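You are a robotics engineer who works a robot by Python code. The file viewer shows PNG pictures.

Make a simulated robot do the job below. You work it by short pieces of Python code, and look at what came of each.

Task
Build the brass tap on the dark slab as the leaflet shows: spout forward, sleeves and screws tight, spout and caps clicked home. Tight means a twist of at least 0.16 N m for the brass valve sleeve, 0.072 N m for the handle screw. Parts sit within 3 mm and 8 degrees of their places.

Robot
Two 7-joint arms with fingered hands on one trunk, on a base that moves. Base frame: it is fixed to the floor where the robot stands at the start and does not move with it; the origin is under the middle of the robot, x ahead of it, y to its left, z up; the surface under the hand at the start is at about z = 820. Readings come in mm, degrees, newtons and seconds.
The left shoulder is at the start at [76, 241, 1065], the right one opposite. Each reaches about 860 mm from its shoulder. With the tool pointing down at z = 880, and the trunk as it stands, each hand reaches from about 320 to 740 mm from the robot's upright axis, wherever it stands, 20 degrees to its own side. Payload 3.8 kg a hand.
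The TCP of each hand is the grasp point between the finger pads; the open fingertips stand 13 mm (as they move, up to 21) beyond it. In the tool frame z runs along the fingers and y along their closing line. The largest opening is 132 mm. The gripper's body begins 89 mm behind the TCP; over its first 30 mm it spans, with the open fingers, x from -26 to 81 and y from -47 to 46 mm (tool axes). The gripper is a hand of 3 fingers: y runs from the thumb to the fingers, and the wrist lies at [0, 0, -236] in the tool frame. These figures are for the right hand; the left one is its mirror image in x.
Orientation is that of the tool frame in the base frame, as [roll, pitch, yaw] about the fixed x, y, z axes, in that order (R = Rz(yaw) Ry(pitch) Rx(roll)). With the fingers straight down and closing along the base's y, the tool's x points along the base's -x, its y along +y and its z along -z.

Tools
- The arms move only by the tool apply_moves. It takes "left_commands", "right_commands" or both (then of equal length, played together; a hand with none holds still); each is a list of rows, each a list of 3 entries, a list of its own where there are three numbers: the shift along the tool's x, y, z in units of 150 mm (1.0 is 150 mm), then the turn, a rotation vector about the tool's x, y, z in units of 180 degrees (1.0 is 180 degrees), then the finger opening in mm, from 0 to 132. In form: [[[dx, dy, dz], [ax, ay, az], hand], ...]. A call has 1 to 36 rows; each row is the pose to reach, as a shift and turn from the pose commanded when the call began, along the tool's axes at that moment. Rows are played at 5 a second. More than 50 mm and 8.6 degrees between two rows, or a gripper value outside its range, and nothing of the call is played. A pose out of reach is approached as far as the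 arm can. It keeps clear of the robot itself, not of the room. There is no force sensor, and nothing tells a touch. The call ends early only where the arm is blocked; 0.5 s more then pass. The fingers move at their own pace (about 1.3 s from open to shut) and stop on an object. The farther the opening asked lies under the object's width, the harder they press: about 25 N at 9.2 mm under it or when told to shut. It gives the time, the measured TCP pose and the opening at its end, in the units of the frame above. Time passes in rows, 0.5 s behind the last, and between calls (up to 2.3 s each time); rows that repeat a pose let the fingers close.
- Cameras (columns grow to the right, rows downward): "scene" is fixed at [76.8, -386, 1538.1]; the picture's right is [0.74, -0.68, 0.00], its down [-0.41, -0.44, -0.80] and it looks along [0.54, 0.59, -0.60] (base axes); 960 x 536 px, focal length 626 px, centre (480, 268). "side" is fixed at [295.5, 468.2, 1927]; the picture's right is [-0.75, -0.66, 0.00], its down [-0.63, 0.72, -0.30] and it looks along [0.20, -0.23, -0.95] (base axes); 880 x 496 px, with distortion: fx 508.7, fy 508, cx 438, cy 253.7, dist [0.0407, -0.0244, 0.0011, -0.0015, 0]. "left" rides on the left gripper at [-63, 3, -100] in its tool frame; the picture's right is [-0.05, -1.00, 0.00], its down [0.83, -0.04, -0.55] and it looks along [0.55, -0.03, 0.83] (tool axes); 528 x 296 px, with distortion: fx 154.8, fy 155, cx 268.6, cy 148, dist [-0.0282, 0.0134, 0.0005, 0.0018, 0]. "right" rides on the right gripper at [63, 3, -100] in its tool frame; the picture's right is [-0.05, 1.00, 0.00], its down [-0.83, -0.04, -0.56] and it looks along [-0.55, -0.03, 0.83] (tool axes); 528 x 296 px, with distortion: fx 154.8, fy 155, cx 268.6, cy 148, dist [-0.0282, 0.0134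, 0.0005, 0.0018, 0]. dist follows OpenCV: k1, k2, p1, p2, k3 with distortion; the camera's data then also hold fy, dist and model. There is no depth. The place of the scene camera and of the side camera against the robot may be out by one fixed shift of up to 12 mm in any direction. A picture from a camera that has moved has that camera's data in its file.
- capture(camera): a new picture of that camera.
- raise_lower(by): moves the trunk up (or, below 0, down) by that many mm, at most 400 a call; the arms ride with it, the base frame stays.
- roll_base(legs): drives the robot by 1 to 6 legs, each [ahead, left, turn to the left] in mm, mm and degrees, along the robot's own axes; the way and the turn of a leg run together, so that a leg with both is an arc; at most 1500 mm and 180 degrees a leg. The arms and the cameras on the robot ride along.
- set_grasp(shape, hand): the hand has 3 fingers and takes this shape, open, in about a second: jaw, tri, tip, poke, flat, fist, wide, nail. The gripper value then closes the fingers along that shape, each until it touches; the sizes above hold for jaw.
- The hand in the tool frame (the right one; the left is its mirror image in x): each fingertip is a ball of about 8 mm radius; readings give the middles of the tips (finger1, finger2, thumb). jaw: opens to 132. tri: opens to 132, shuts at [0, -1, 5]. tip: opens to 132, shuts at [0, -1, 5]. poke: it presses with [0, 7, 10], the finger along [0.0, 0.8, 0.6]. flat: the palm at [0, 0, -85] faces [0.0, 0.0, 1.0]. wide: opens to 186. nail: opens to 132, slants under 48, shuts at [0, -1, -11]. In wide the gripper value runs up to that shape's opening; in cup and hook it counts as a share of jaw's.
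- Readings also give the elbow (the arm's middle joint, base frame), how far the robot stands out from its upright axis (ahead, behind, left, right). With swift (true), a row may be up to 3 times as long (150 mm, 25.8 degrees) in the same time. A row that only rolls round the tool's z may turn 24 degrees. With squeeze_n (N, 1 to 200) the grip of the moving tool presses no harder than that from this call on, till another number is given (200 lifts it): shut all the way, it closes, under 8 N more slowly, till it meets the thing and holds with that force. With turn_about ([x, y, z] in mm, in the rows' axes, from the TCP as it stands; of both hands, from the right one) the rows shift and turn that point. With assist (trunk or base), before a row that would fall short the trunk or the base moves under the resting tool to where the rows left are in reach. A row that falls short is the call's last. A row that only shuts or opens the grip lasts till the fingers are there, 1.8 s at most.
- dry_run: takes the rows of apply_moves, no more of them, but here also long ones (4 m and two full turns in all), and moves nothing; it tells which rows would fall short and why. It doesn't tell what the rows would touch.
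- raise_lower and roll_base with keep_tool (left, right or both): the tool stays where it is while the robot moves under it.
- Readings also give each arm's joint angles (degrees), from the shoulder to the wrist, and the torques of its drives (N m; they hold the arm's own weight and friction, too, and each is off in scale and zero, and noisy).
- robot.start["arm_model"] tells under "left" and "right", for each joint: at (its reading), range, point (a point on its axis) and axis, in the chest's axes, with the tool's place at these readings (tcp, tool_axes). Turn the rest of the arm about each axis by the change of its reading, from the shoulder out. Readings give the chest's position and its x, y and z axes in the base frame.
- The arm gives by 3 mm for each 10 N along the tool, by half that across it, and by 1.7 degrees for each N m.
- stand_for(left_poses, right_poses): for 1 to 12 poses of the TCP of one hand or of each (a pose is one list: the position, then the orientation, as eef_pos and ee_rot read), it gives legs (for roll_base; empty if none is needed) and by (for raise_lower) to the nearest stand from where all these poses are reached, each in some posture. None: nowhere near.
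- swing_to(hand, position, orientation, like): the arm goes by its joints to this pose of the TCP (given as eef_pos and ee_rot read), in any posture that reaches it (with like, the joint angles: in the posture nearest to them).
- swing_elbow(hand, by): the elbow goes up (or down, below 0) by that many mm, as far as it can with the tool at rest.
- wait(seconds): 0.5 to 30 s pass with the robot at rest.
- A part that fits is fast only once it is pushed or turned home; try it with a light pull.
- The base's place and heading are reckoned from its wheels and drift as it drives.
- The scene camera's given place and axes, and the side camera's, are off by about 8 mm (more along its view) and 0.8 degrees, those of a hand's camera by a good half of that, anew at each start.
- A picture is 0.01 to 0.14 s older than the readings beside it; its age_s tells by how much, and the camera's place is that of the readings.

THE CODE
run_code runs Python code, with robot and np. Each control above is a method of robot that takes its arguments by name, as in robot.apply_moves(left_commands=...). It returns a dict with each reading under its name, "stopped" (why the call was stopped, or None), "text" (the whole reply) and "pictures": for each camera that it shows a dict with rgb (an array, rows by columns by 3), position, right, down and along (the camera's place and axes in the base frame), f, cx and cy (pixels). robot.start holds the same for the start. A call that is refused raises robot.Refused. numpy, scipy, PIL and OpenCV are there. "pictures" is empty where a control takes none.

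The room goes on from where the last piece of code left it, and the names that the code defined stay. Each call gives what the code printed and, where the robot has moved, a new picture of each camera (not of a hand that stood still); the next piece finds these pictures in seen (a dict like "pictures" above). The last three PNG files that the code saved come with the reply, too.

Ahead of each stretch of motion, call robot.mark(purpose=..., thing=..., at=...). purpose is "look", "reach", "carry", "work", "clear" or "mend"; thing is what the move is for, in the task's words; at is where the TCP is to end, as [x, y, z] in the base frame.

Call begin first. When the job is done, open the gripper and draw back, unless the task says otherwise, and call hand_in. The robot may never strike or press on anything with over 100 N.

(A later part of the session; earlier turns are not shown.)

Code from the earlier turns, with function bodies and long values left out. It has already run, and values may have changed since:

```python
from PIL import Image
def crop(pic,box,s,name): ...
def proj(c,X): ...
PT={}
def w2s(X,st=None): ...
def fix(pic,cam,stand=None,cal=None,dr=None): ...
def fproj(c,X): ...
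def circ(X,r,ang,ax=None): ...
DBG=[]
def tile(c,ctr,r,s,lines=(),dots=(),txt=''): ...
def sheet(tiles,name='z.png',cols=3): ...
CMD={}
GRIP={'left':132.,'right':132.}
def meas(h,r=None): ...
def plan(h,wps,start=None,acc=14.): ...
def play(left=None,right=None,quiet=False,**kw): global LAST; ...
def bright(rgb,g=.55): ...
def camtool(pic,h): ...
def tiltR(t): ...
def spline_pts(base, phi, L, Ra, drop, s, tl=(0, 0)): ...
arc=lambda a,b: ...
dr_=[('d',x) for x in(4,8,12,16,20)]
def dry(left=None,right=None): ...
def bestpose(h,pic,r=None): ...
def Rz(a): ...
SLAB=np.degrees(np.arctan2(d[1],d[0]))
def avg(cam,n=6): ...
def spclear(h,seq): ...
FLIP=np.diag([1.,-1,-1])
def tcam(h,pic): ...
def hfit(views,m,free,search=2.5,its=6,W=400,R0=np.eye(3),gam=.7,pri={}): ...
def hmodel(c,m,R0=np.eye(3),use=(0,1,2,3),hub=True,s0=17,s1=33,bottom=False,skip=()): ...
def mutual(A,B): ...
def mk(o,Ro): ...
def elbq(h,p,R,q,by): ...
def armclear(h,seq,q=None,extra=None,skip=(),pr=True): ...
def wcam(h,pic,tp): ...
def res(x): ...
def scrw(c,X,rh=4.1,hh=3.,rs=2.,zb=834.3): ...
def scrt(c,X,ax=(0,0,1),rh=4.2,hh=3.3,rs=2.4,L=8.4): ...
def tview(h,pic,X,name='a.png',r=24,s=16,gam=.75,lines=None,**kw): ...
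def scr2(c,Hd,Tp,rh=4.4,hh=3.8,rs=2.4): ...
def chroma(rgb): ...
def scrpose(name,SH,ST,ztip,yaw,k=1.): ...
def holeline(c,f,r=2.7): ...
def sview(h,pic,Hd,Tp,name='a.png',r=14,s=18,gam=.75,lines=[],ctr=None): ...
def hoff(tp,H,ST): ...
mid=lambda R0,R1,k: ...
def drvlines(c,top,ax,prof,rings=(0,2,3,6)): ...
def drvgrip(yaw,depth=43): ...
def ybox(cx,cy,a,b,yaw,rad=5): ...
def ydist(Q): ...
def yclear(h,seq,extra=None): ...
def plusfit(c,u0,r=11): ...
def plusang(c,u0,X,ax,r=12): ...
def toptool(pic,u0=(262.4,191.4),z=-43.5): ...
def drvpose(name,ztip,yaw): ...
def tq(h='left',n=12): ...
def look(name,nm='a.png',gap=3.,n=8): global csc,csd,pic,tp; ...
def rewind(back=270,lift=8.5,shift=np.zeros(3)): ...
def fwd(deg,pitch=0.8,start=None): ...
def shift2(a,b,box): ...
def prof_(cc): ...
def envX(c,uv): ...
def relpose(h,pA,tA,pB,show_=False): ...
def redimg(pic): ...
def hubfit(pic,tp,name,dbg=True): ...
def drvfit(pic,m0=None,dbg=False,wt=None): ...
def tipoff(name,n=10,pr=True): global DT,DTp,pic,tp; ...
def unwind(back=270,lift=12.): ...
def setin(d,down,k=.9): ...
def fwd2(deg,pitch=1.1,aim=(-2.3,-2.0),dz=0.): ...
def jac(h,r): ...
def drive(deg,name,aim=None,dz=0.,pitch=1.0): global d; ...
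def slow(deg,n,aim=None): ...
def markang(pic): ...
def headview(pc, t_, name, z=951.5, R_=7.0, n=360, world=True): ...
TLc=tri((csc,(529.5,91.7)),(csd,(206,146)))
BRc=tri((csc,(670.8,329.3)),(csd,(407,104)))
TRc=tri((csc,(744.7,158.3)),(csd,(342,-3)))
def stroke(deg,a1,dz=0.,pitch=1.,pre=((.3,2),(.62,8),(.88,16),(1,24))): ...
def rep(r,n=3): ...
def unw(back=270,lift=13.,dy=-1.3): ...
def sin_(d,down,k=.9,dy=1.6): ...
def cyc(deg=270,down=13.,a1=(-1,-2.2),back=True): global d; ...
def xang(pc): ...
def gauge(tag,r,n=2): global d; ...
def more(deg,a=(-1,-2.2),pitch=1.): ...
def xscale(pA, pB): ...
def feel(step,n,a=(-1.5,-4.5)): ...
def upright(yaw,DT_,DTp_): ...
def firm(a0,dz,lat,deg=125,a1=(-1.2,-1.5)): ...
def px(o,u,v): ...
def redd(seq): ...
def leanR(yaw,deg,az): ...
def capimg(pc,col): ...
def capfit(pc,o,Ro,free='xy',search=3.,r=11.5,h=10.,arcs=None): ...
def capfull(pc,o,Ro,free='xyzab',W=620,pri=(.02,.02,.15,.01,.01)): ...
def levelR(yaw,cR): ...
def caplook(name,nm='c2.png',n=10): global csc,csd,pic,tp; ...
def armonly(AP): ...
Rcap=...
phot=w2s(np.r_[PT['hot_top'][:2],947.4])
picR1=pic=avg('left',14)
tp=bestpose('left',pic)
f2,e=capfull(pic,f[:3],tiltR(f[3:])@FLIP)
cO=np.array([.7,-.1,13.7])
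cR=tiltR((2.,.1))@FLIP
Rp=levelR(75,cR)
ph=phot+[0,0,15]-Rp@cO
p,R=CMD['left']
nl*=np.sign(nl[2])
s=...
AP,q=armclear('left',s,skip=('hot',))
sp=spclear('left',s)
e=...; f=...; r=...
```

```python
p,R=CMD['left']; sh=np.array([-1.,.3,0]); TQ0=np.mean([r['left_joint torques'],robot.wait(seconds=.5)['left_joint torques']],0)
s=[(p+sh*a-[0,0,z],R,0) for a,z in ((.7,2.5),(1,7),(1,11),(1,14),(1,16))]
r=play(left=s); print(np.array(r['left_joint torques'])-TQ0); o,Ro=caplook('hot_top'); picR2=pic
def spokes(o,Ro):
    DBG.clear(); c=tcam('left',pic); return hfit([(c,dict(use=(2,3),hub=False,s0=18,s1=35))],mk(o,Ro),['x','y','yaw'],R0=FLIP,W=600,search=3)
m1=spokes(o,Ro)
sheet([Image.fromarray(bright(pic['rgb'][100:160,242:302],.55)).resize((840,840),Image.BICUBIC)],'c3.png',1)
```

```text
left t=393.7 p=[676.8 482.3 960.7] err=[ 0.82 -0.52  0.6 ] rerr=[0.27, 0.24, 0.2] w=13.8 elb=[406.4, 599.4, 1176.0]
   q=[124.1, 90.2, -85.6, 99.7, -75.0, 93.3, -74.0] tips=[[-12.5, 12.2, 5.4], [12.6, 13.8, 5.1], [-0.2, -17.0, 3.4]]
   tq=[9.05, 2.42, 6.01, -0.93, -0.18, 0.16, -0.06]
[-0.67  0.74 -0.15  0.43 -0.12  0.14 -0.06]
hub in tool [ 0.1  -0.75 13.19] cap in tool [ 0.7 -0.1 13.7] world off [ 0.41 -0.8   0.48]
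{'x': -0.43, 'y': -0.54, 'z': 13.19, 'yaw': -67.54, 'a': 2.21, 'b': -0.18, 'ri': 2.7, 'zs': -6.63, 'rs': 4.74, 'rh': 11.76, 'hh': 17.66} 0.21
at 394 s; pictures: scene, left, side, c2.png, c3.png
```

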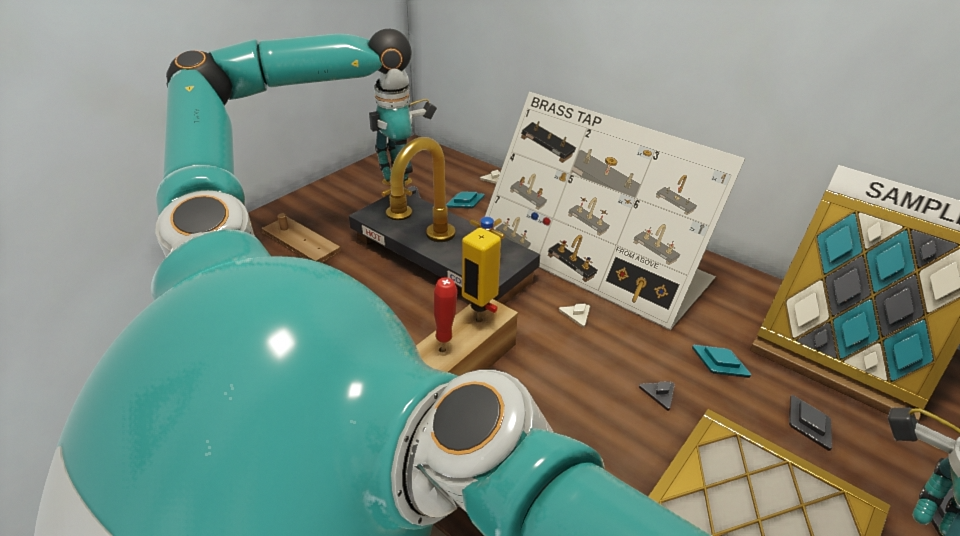

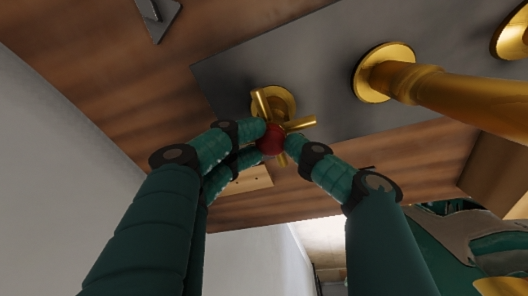

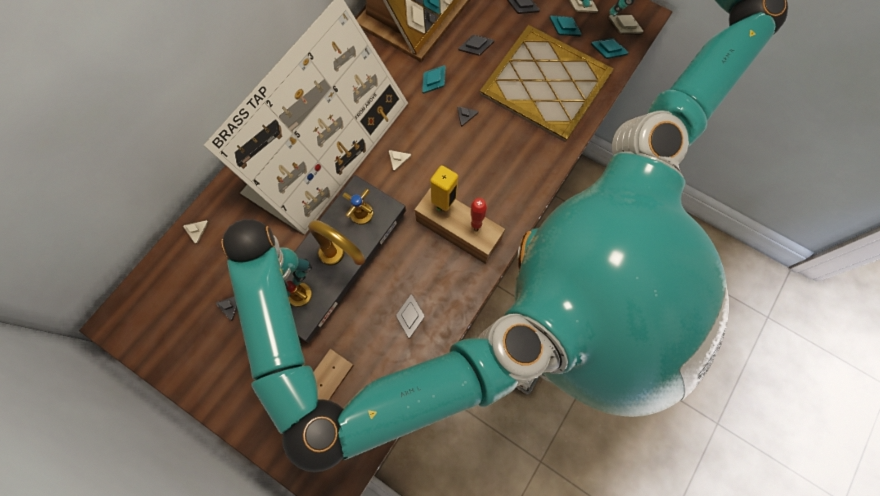

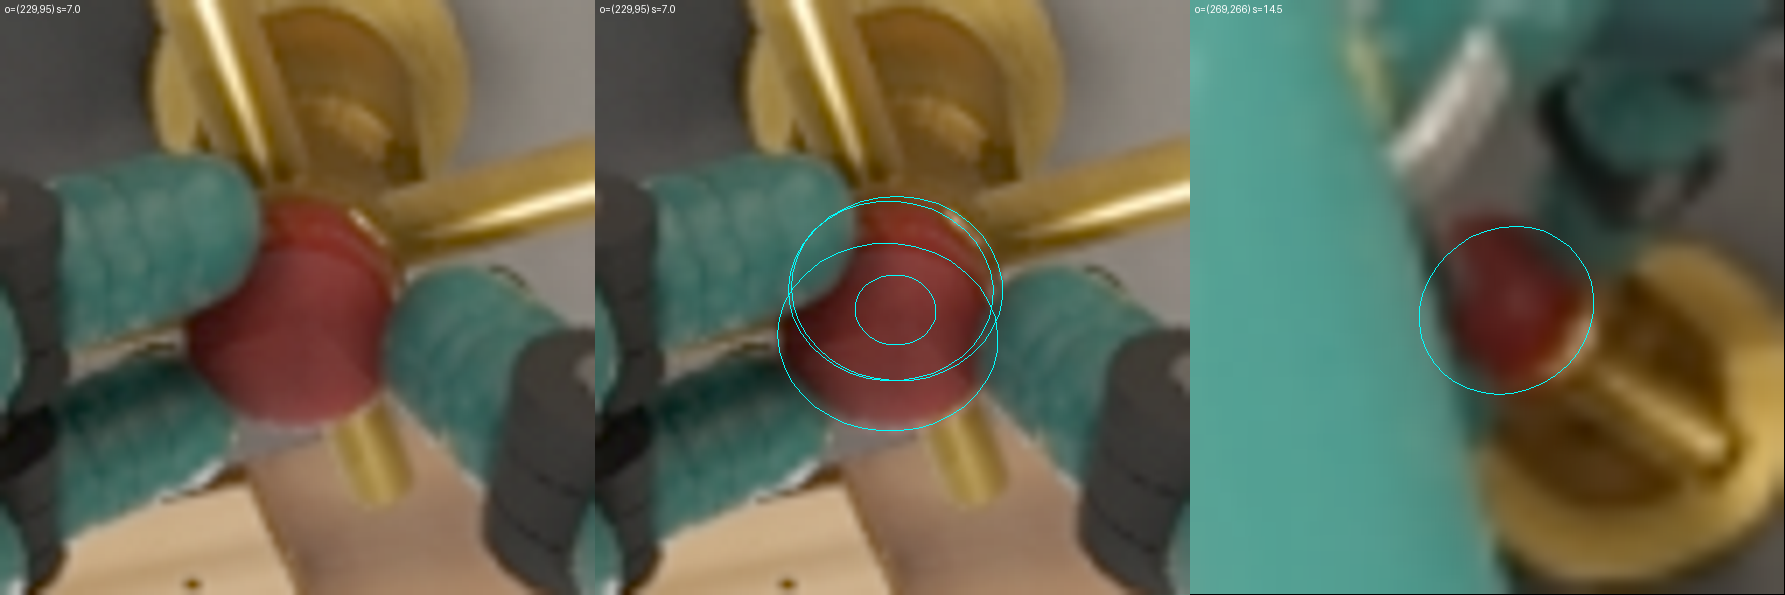

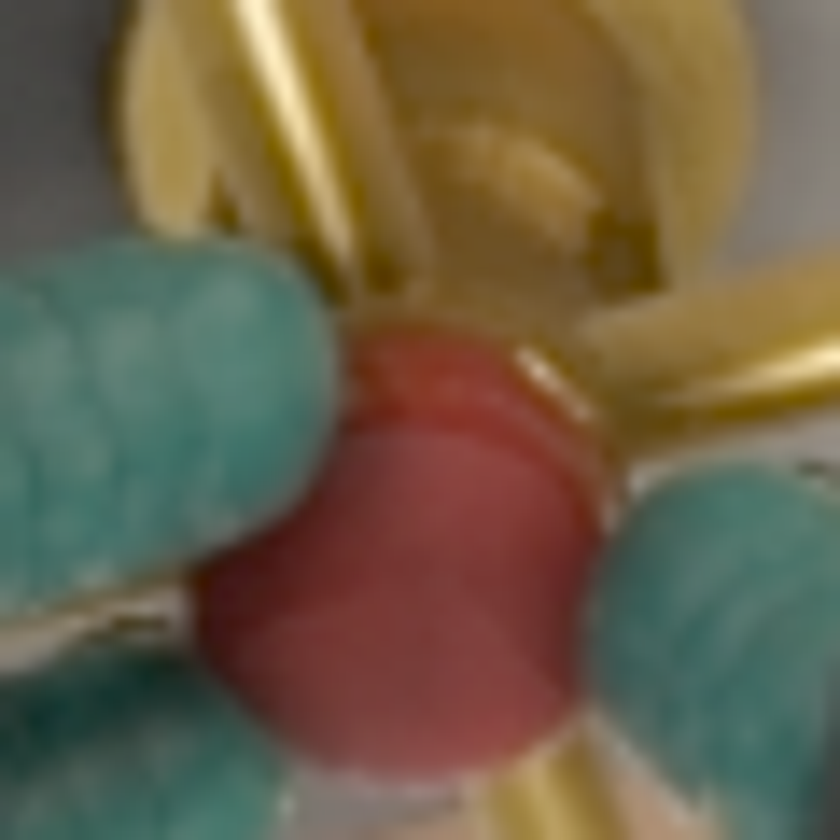

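```python
p,R=CMD['left']; pR0=p.copy(); robot.mark(purpose='work',thing='red cap: press home',at=list(map(float,p-[0,0,3])))
s=[(p+[.3*a,-.6*a+.25*max(z-1.5,0),-z],R,0) for a,z in ((.7,1.2),(1,3.2),(1,6),(1,9),(1,11.5),(1,13))]
r=play(left=s,squeeze_n=16); print((np.array(r['left_joint torques'])-TQ0), 'F',(TQ0[0]-r['left_joint torques'][0])/.40); o,Ro=caplook('hot_top'); picR3=pic; m1=spokes(o,Ro)
sheet([Image.fromarray(bright(pc['rgb'][100:160,242:302],.55)).resize((840,840),Image.BICUBIC) for pc in (picR2,picR3)],'c3.png',2)
```

```text
left t=395.0 p=[677.3 482.1 958.2] err=[ 1.02 -3.   11.1 ] rerr=[0.21, -0.37, 0.2] w=16.1 elb=[406.2, 601.2, 1175.8]
   q=[123.2, 90.5, -85.4, 100.2, -75.5, 92.2, -74.0] tips=[[-11.8, 12.8, 3.3], [12.0, 12.9, 4.2], [0.1, -15.8, 3.4]]
   tq=[1.38, 1.15, -0.5, 0.5, -0.23, 0.2, 0.0]
[-8.34 -0.53 -6.66  1.86 -0.17  0.18  0.  ] F 20.849999999999998
hub in tool [ 1.45 -0.19 10.19] cap in tool [ 0.7 -0.1 13.7] world off [-0.81 -0.02  3.5 ]
{'x': 0.59, 'y': -0.26, 'z': 10.19, 'yaw': -67.16, 'a': 2.3, 'b': 0.41, 'ri': 2.7, 'zs': -6.63, 'rs': 4.74, 'rh': 11.76, 'hh': 17.66} 0.16
at 395 s; pictures: scene, left, side, c2.png, c3.png
```

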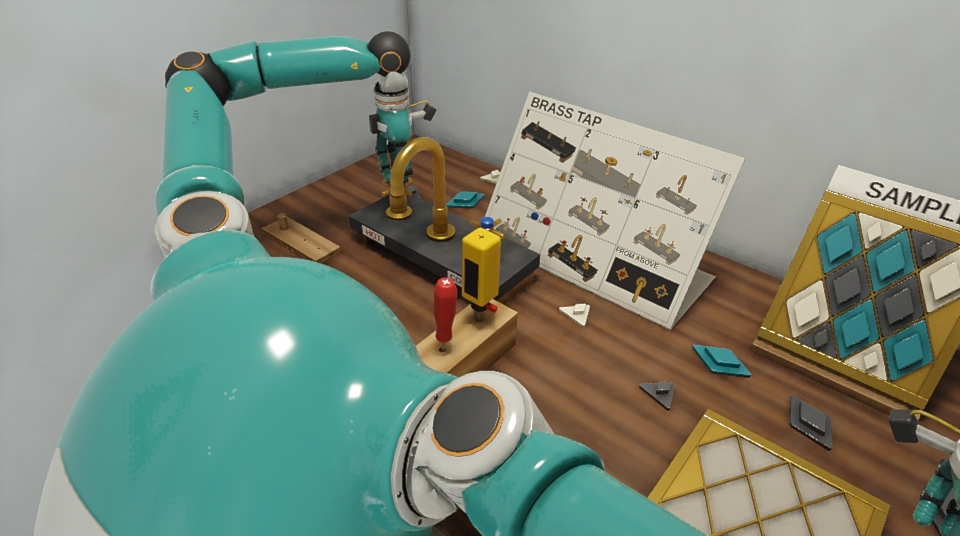

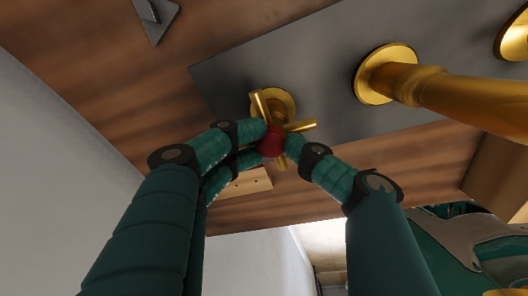

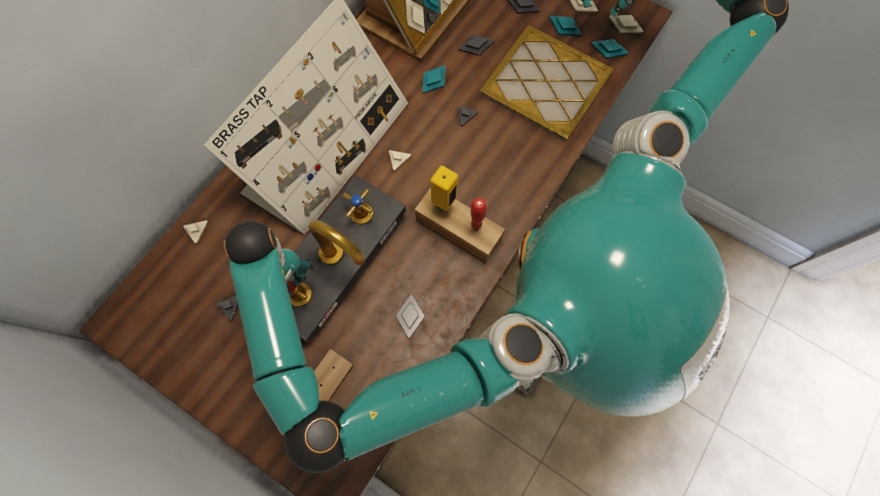

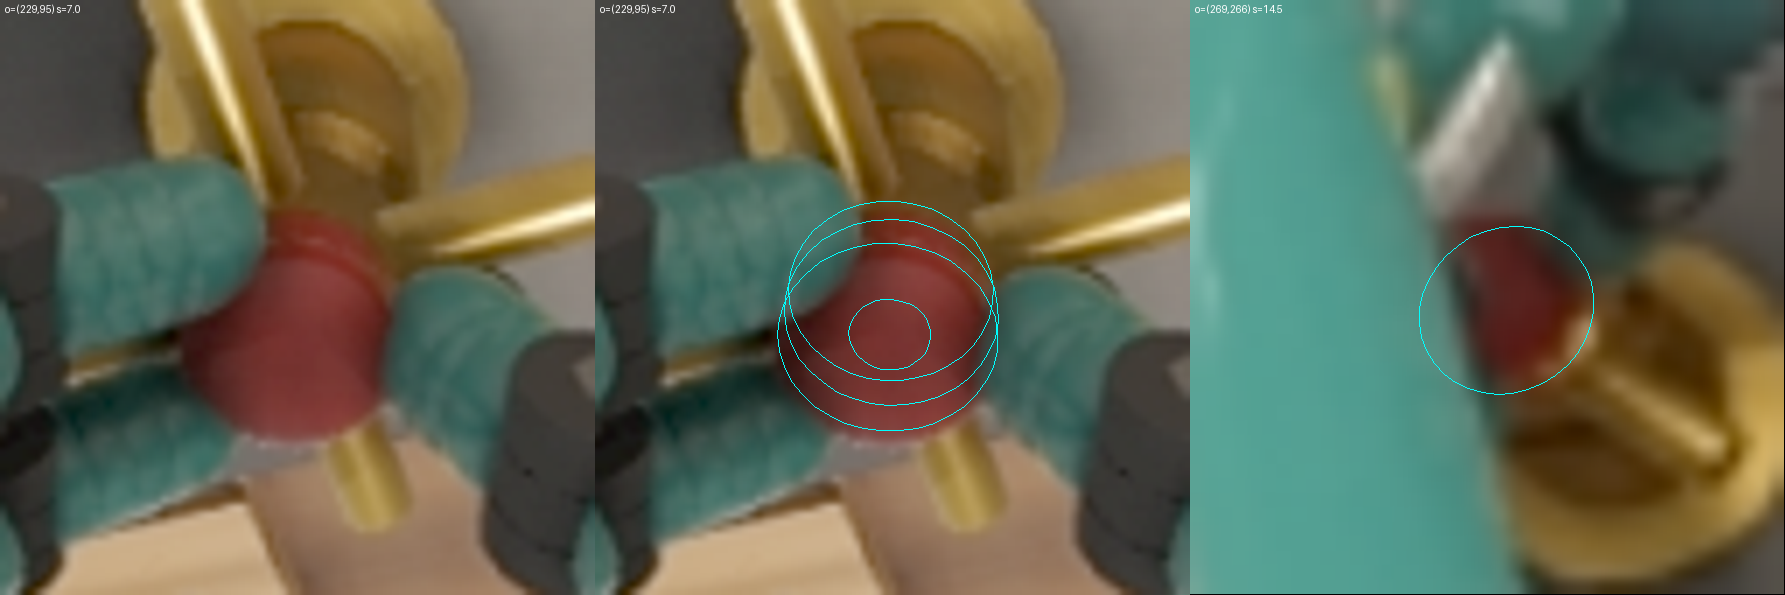

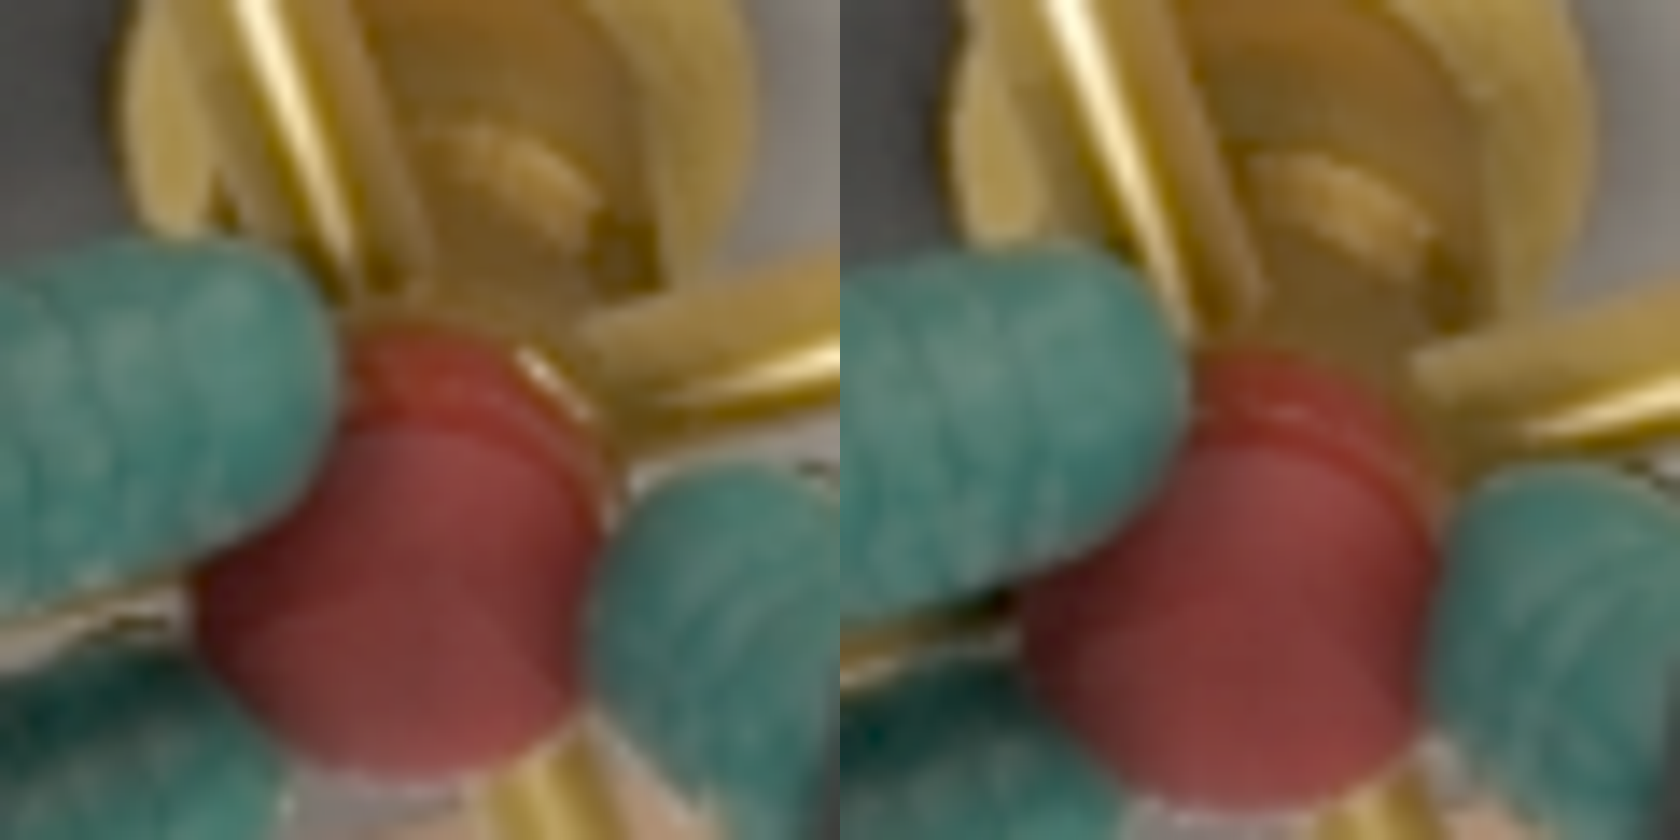

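```python
p,R=CMD['left']; pe=pR0+[.3,-.9,2.]; robot.mark(purpose='work',thing='red cap: light pull to check the click',at=list(map(float,pe)))
s=[(p+(pe-p)*a,R,0) for a in (.25,.58,.85,1)]
r=play(left=s,squeeze_n=12); print((np.array(r['left_joint torques'])-TQ0), 'F',(TQ0[0]-r['left_joint torques'][0])/.40); o,Ro=caplook('hot_top'); picR4=pic; m1=spokes(o,Ro)
sheet([Image.fromarray(bright(pc['rgb'][100:160,242:302],.55)).resize((640,640),Image.BICUBIC) for pc in (picR2,picR3,picR4)],'c3.png',3)
```

```text
left t=396.0 p=[677.8 481.5 960.6] err=[ 1.52 -0.42 -1.5 ] rerr=[0.27, 0.24, 0.2] w=14.8 elb=[406.8, 601.2, 1174.4]
   q=[123.5, 90.1, -85.0, 99.7, -75.1, 93.4, -73.8] tips=[[-12.1, 12.6, 5.2], [12.6, 14.1, 5.7], [-0.1, -17.6, 4.6]]
   tq=[11.06, 2.95, 7.17, -1.47, -0.19, 0.32, 0.03]
[ 1.34  1.28  1.01 -0.1  -0.13  0.3   0.03] F -3.3499999999999996
hub in tool [ 1.13  0.47 12.13] cap in tool [ 0.7 -0.1 13.7] world off [-0.28  0.6   1.59]
{'x': 0.28, 'y': -0.49, 'z': 12.13, 'yaw': -67.03, 'a': 2.19, 'b': -0.22, 'ri': 2.7, 'zs': -6.63, 'rs': 4.74, 'rh': 11.76, 'hh': 17.66} 0.21
at 396 s; pictures: scene, side, c2.png, c3.png
```

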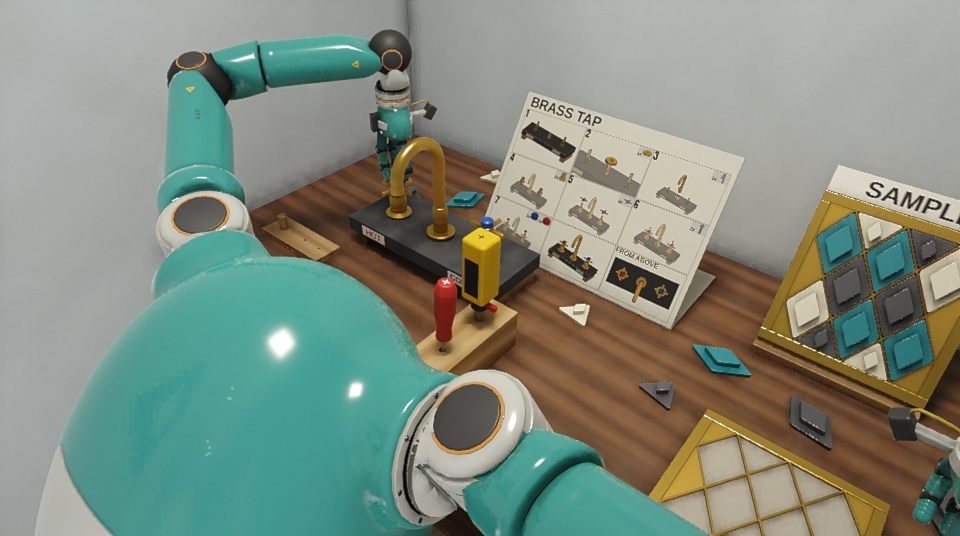

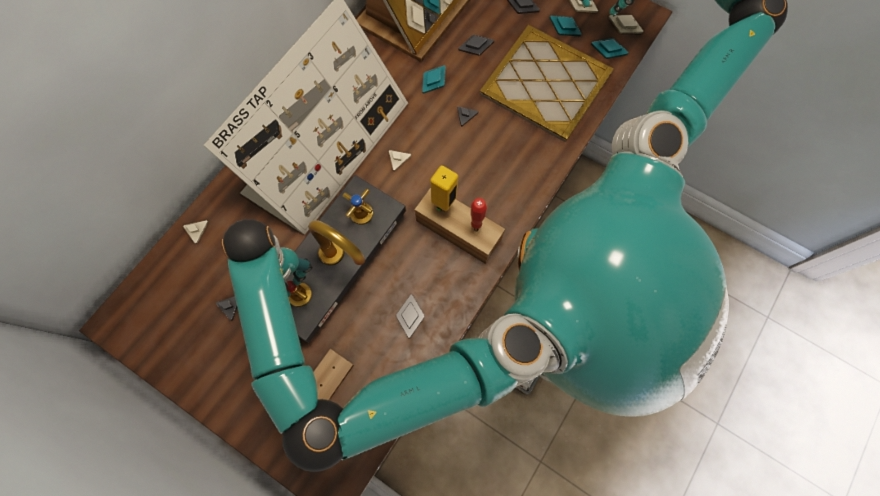

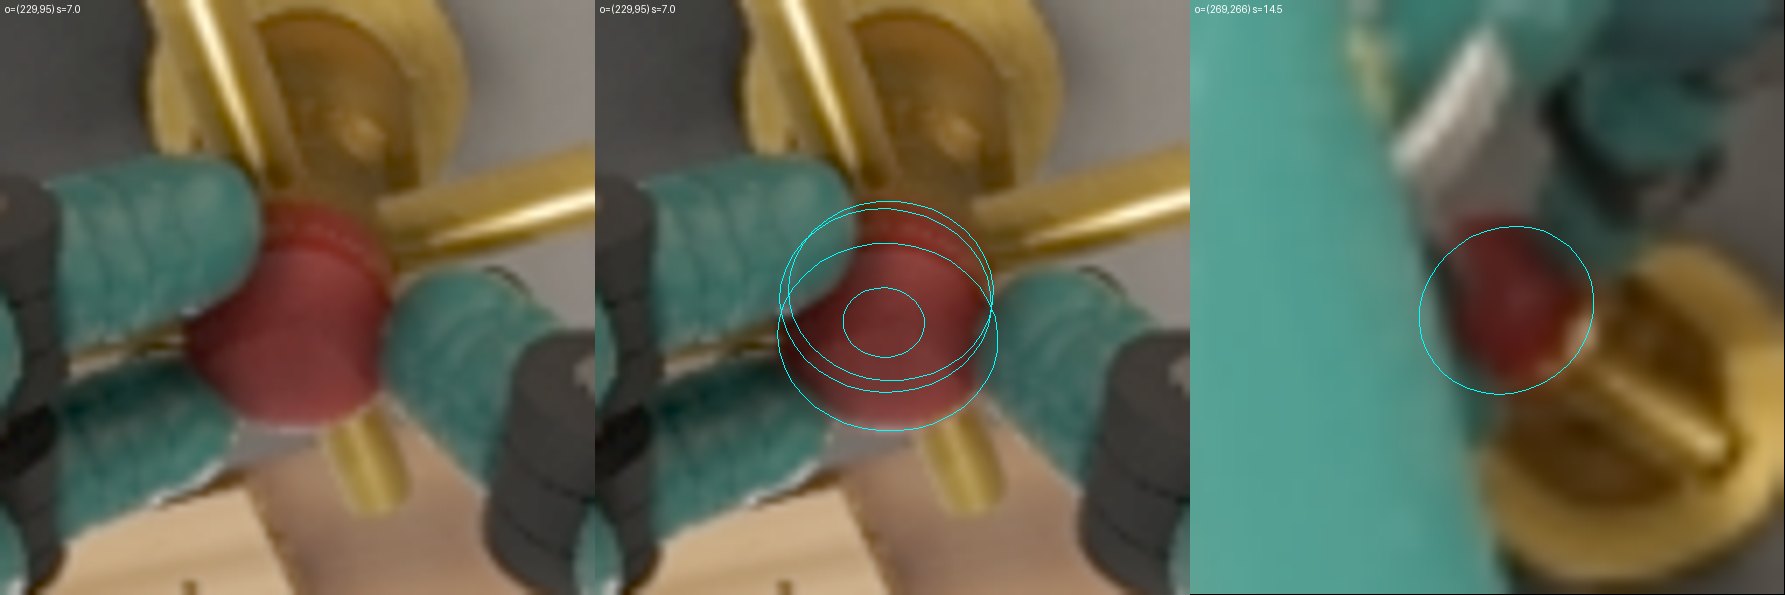

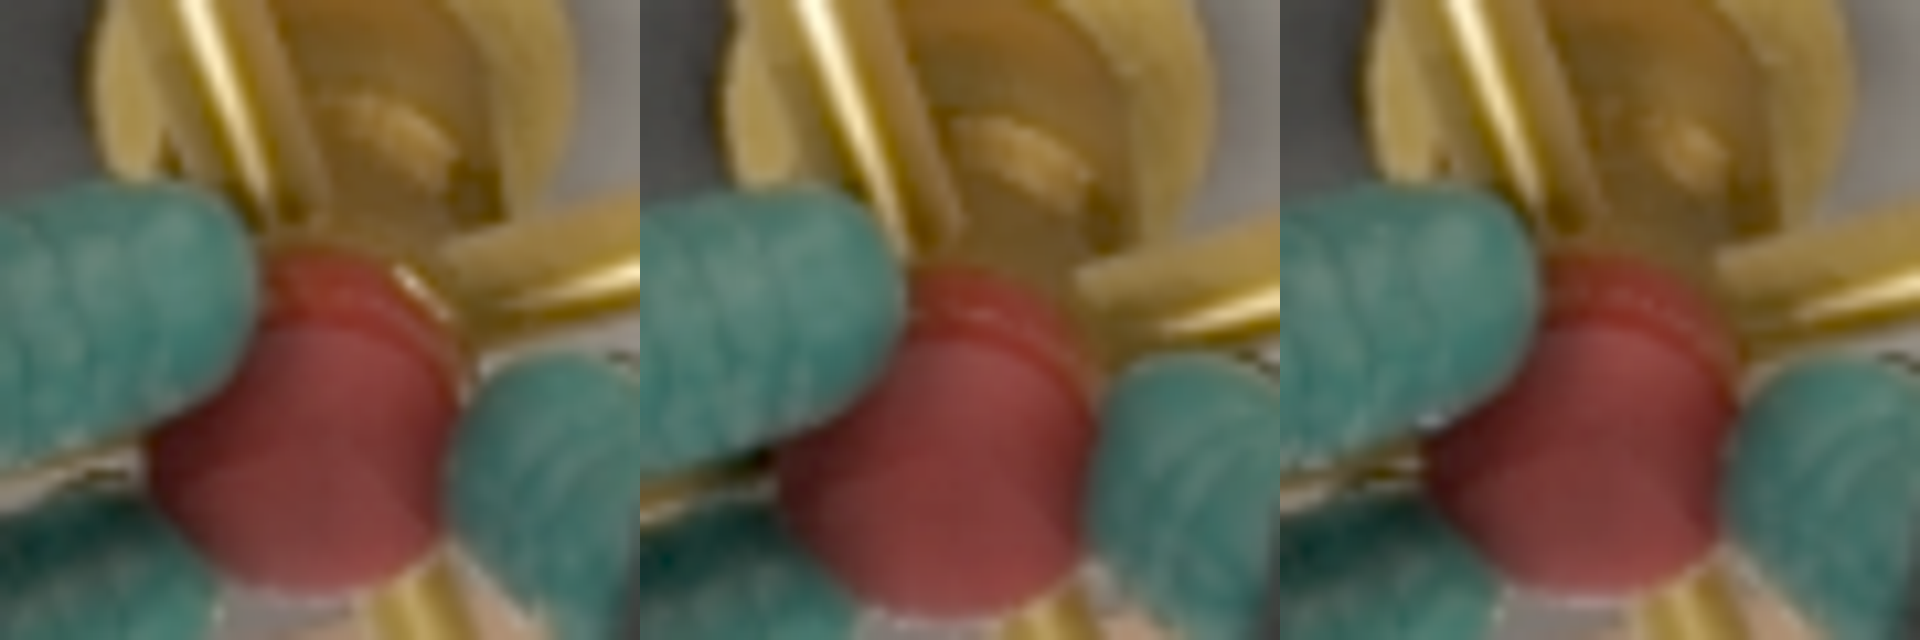

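```python
p,R=CMD['left']; pf=np.array([590,535,1075.])
s0=[(p-[0,0,1.5],R,0),(p-[0,0,1.5],R,46)]; GRIP['left']=46
s1=plan('left',[dict(p=p+[0,2,55],v=30,b=25),dict(p=pf)],start=s0[-1][:2]); GRIP['left']=0
AP,q=armclear('left',s1,skip=('hot',)); print(spclear('left',s1))
if dry(left=s0+s1):
    robot.mark(purpose='clear',thing='red cap: let go and draw back',at=list(map(float,pf)))
    r=play(left=s0+s1,squeeze_n=200)
scZ=fix(avg('scene',20),'scene'); sdZ=fix(avg('side',20),'side')
crop(sdZ,(245,165,415,345),6,'f1.png'); crop(scZ,(340,125,550,300),6,'f2.png')
```

```text
left 8 rows {'yellow': (255, 0), 'red': (230, 0), 'peg': (217, 0), 'cold': (133, 0), 'spout': (39, 0), 'wall': (92, 7)} ikerr 0.0 
   end elbow [ 332.  622. 1189.] q [135. 103. -78. 101. -69. 112. -80.] 
   qmin [124.  90. -85.  96. -75.  94. -80.] qmax [135. 103. -78. 101. -69. 112. -74.]
[ 39.  39.  39.  51.  73.  93. 106. 111.]
every row is in reach
left t=399.5 p=[ 591.1  534.5 1074.5] err=[ 1.1 -0.5 -0.5] rerr=[0.24, 0.14, 0.2] w=46.3 elb=[332.0, 622.9, 1188.4]
   q=[132.1, 103.0, -75.8, 101.2, -69.5, 112.5, -79.4] tips=[[-11.4, 30.1, 5.3], [12.5, 31.4, 5.2], [-0.2, -31.5, 2.8]]
   tq=[6.87, -1.4, 5.57, -1.7, -0.07, 0.13, 0.04]
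at 399 s; pictures: scene, left, side, f1.png, f2.png
```

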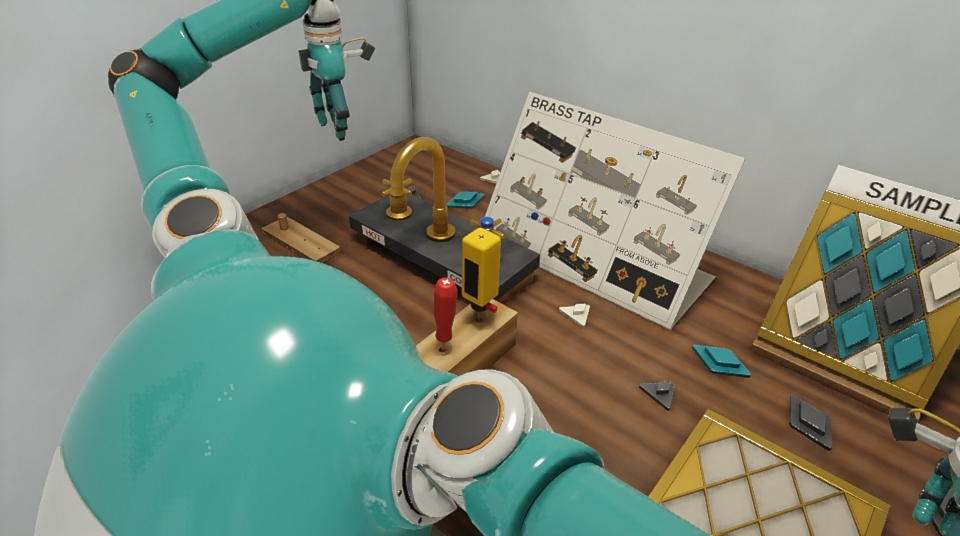

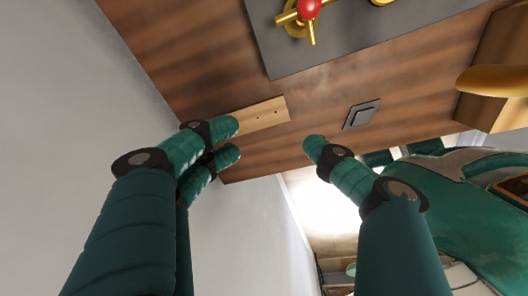

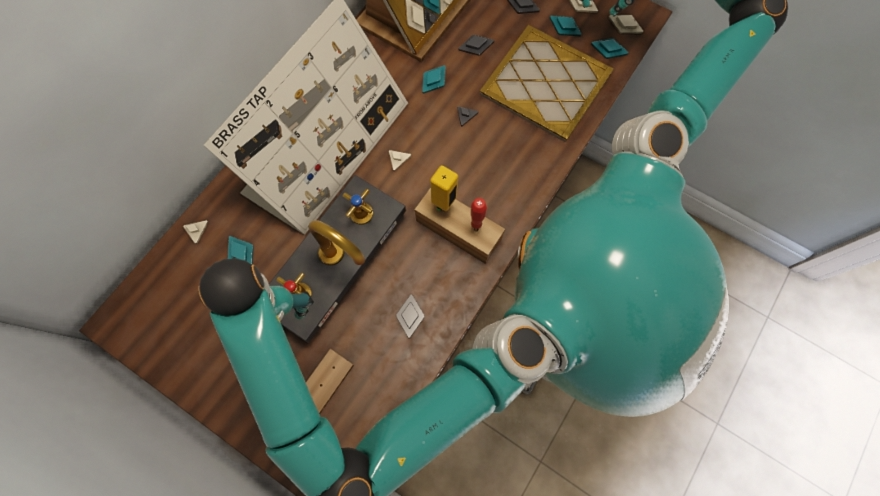

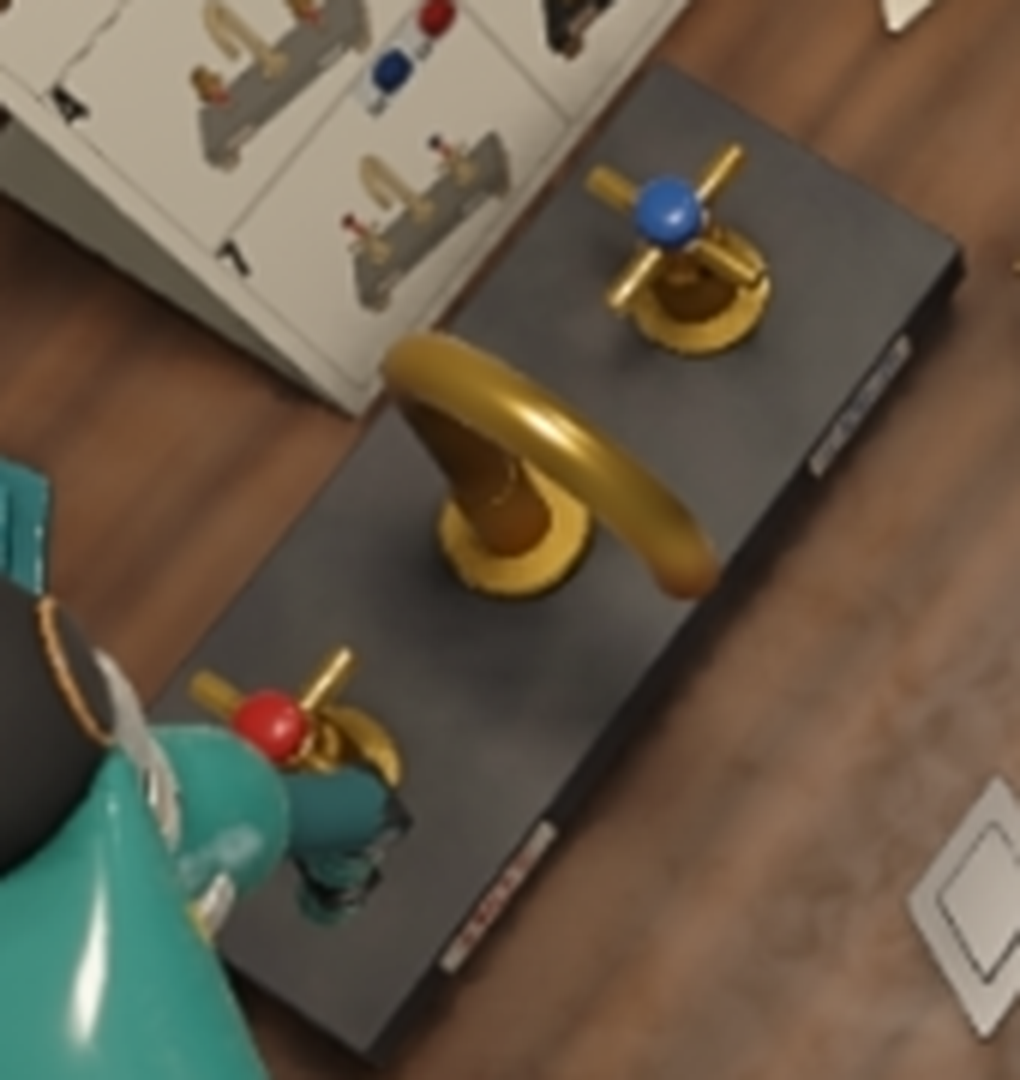

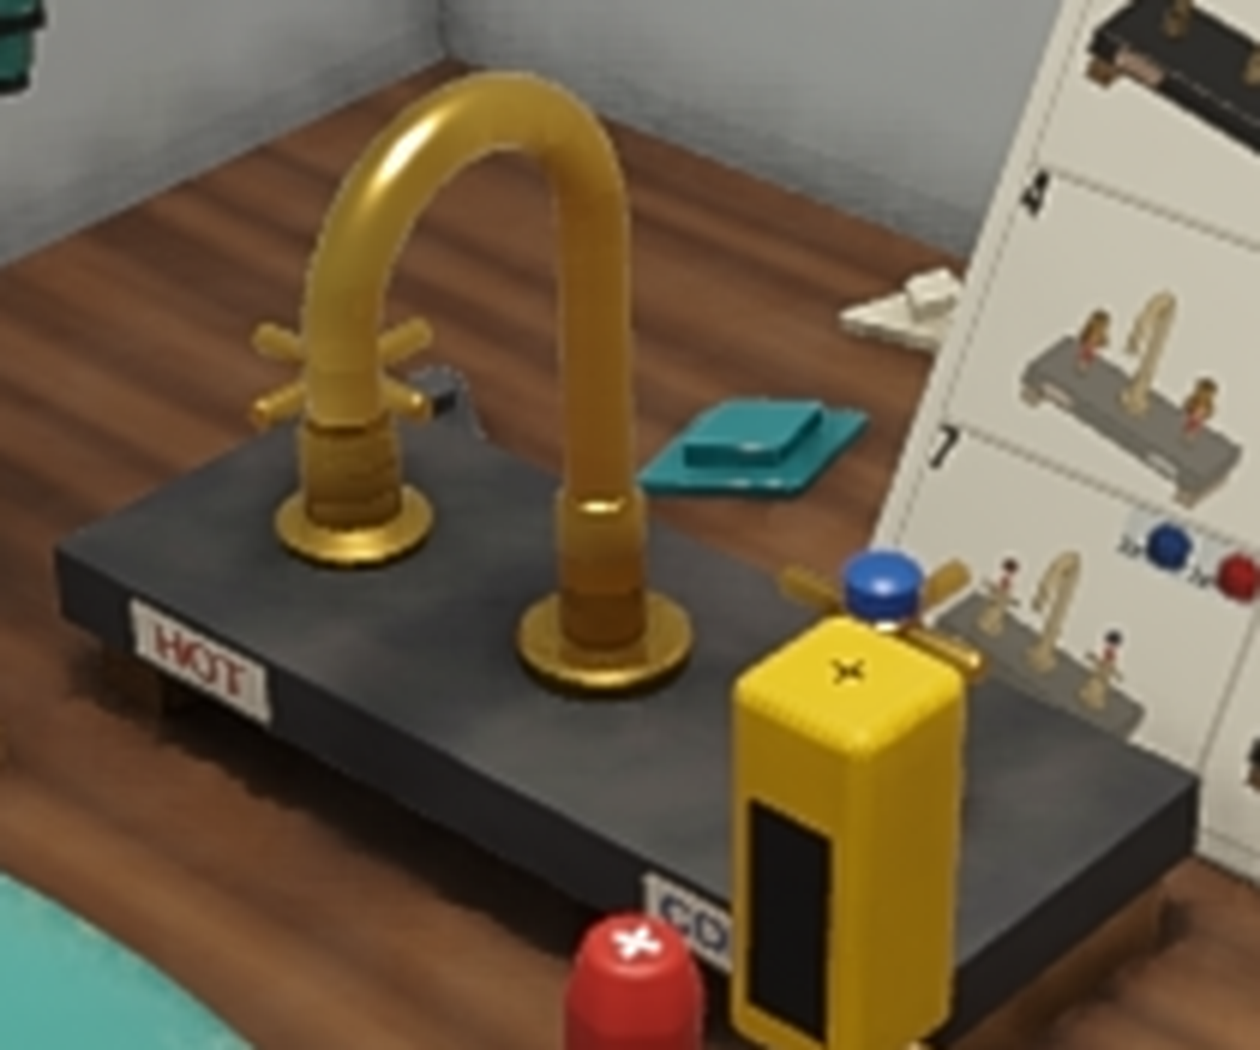

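```python
ang=np.arange(0,361,10.); ts=[]
def spl(dy): return spline_pts(np.r_[PT['mid_top'][:2],891],SLAB+90+dy,138.8,50.4,0,[('v',z) for z in np.arange(0,139,5)]+arc(0,180)+dr_)[0]
for c_ in (sdZ,scZ):
    Ls=[fproj(c_,spl(dy)) for dy in (0,)]+[fproj(c_,spl(dy))[-12:] for dy in (-8,8)]
    for nm in ('hot_top','cold_top'):
        X=np.r_[PT[nm][:2],947.4]; Ls.append(fproj(c_,circ(X+[0,0,10],11.5,ang,np.eye(3))))
        for k in range(4): Ls.append(fproj(c_,np.array([X+[0,0,-6.6]+Rz(SLAB+90*k)@[t,0,0] for t in (14,38)])))
    ts.append(tile(c_,proj(c_,np.r_[PT['mid_top'][:2],970]),70,6.5,Ls,np.zeros((0,2)),''))
sheet(ts,'f1.png',2)
a=robot.start['pictures']; out=Image.new('RGB',(1840,1072))
out.paste(Image.fromarray(a['scene']['rgb']),(0,0)); out.paste(Image.fromarray(a['side']['rgb']),(960,0))
out.paste(Image.fromarray((a['scene']['rgb']*.5+scZ['rgb']*.5).astype(np.uint8)),(0,536)); out.paste(Image.fromarray((a['side']['rgb']*.5+sdZ['rgb']*.5).astype(np.uint8)),(960,536)); out.save('f2.png')
```

```text
at 399 s; pictures: f1.png, f2.png
```

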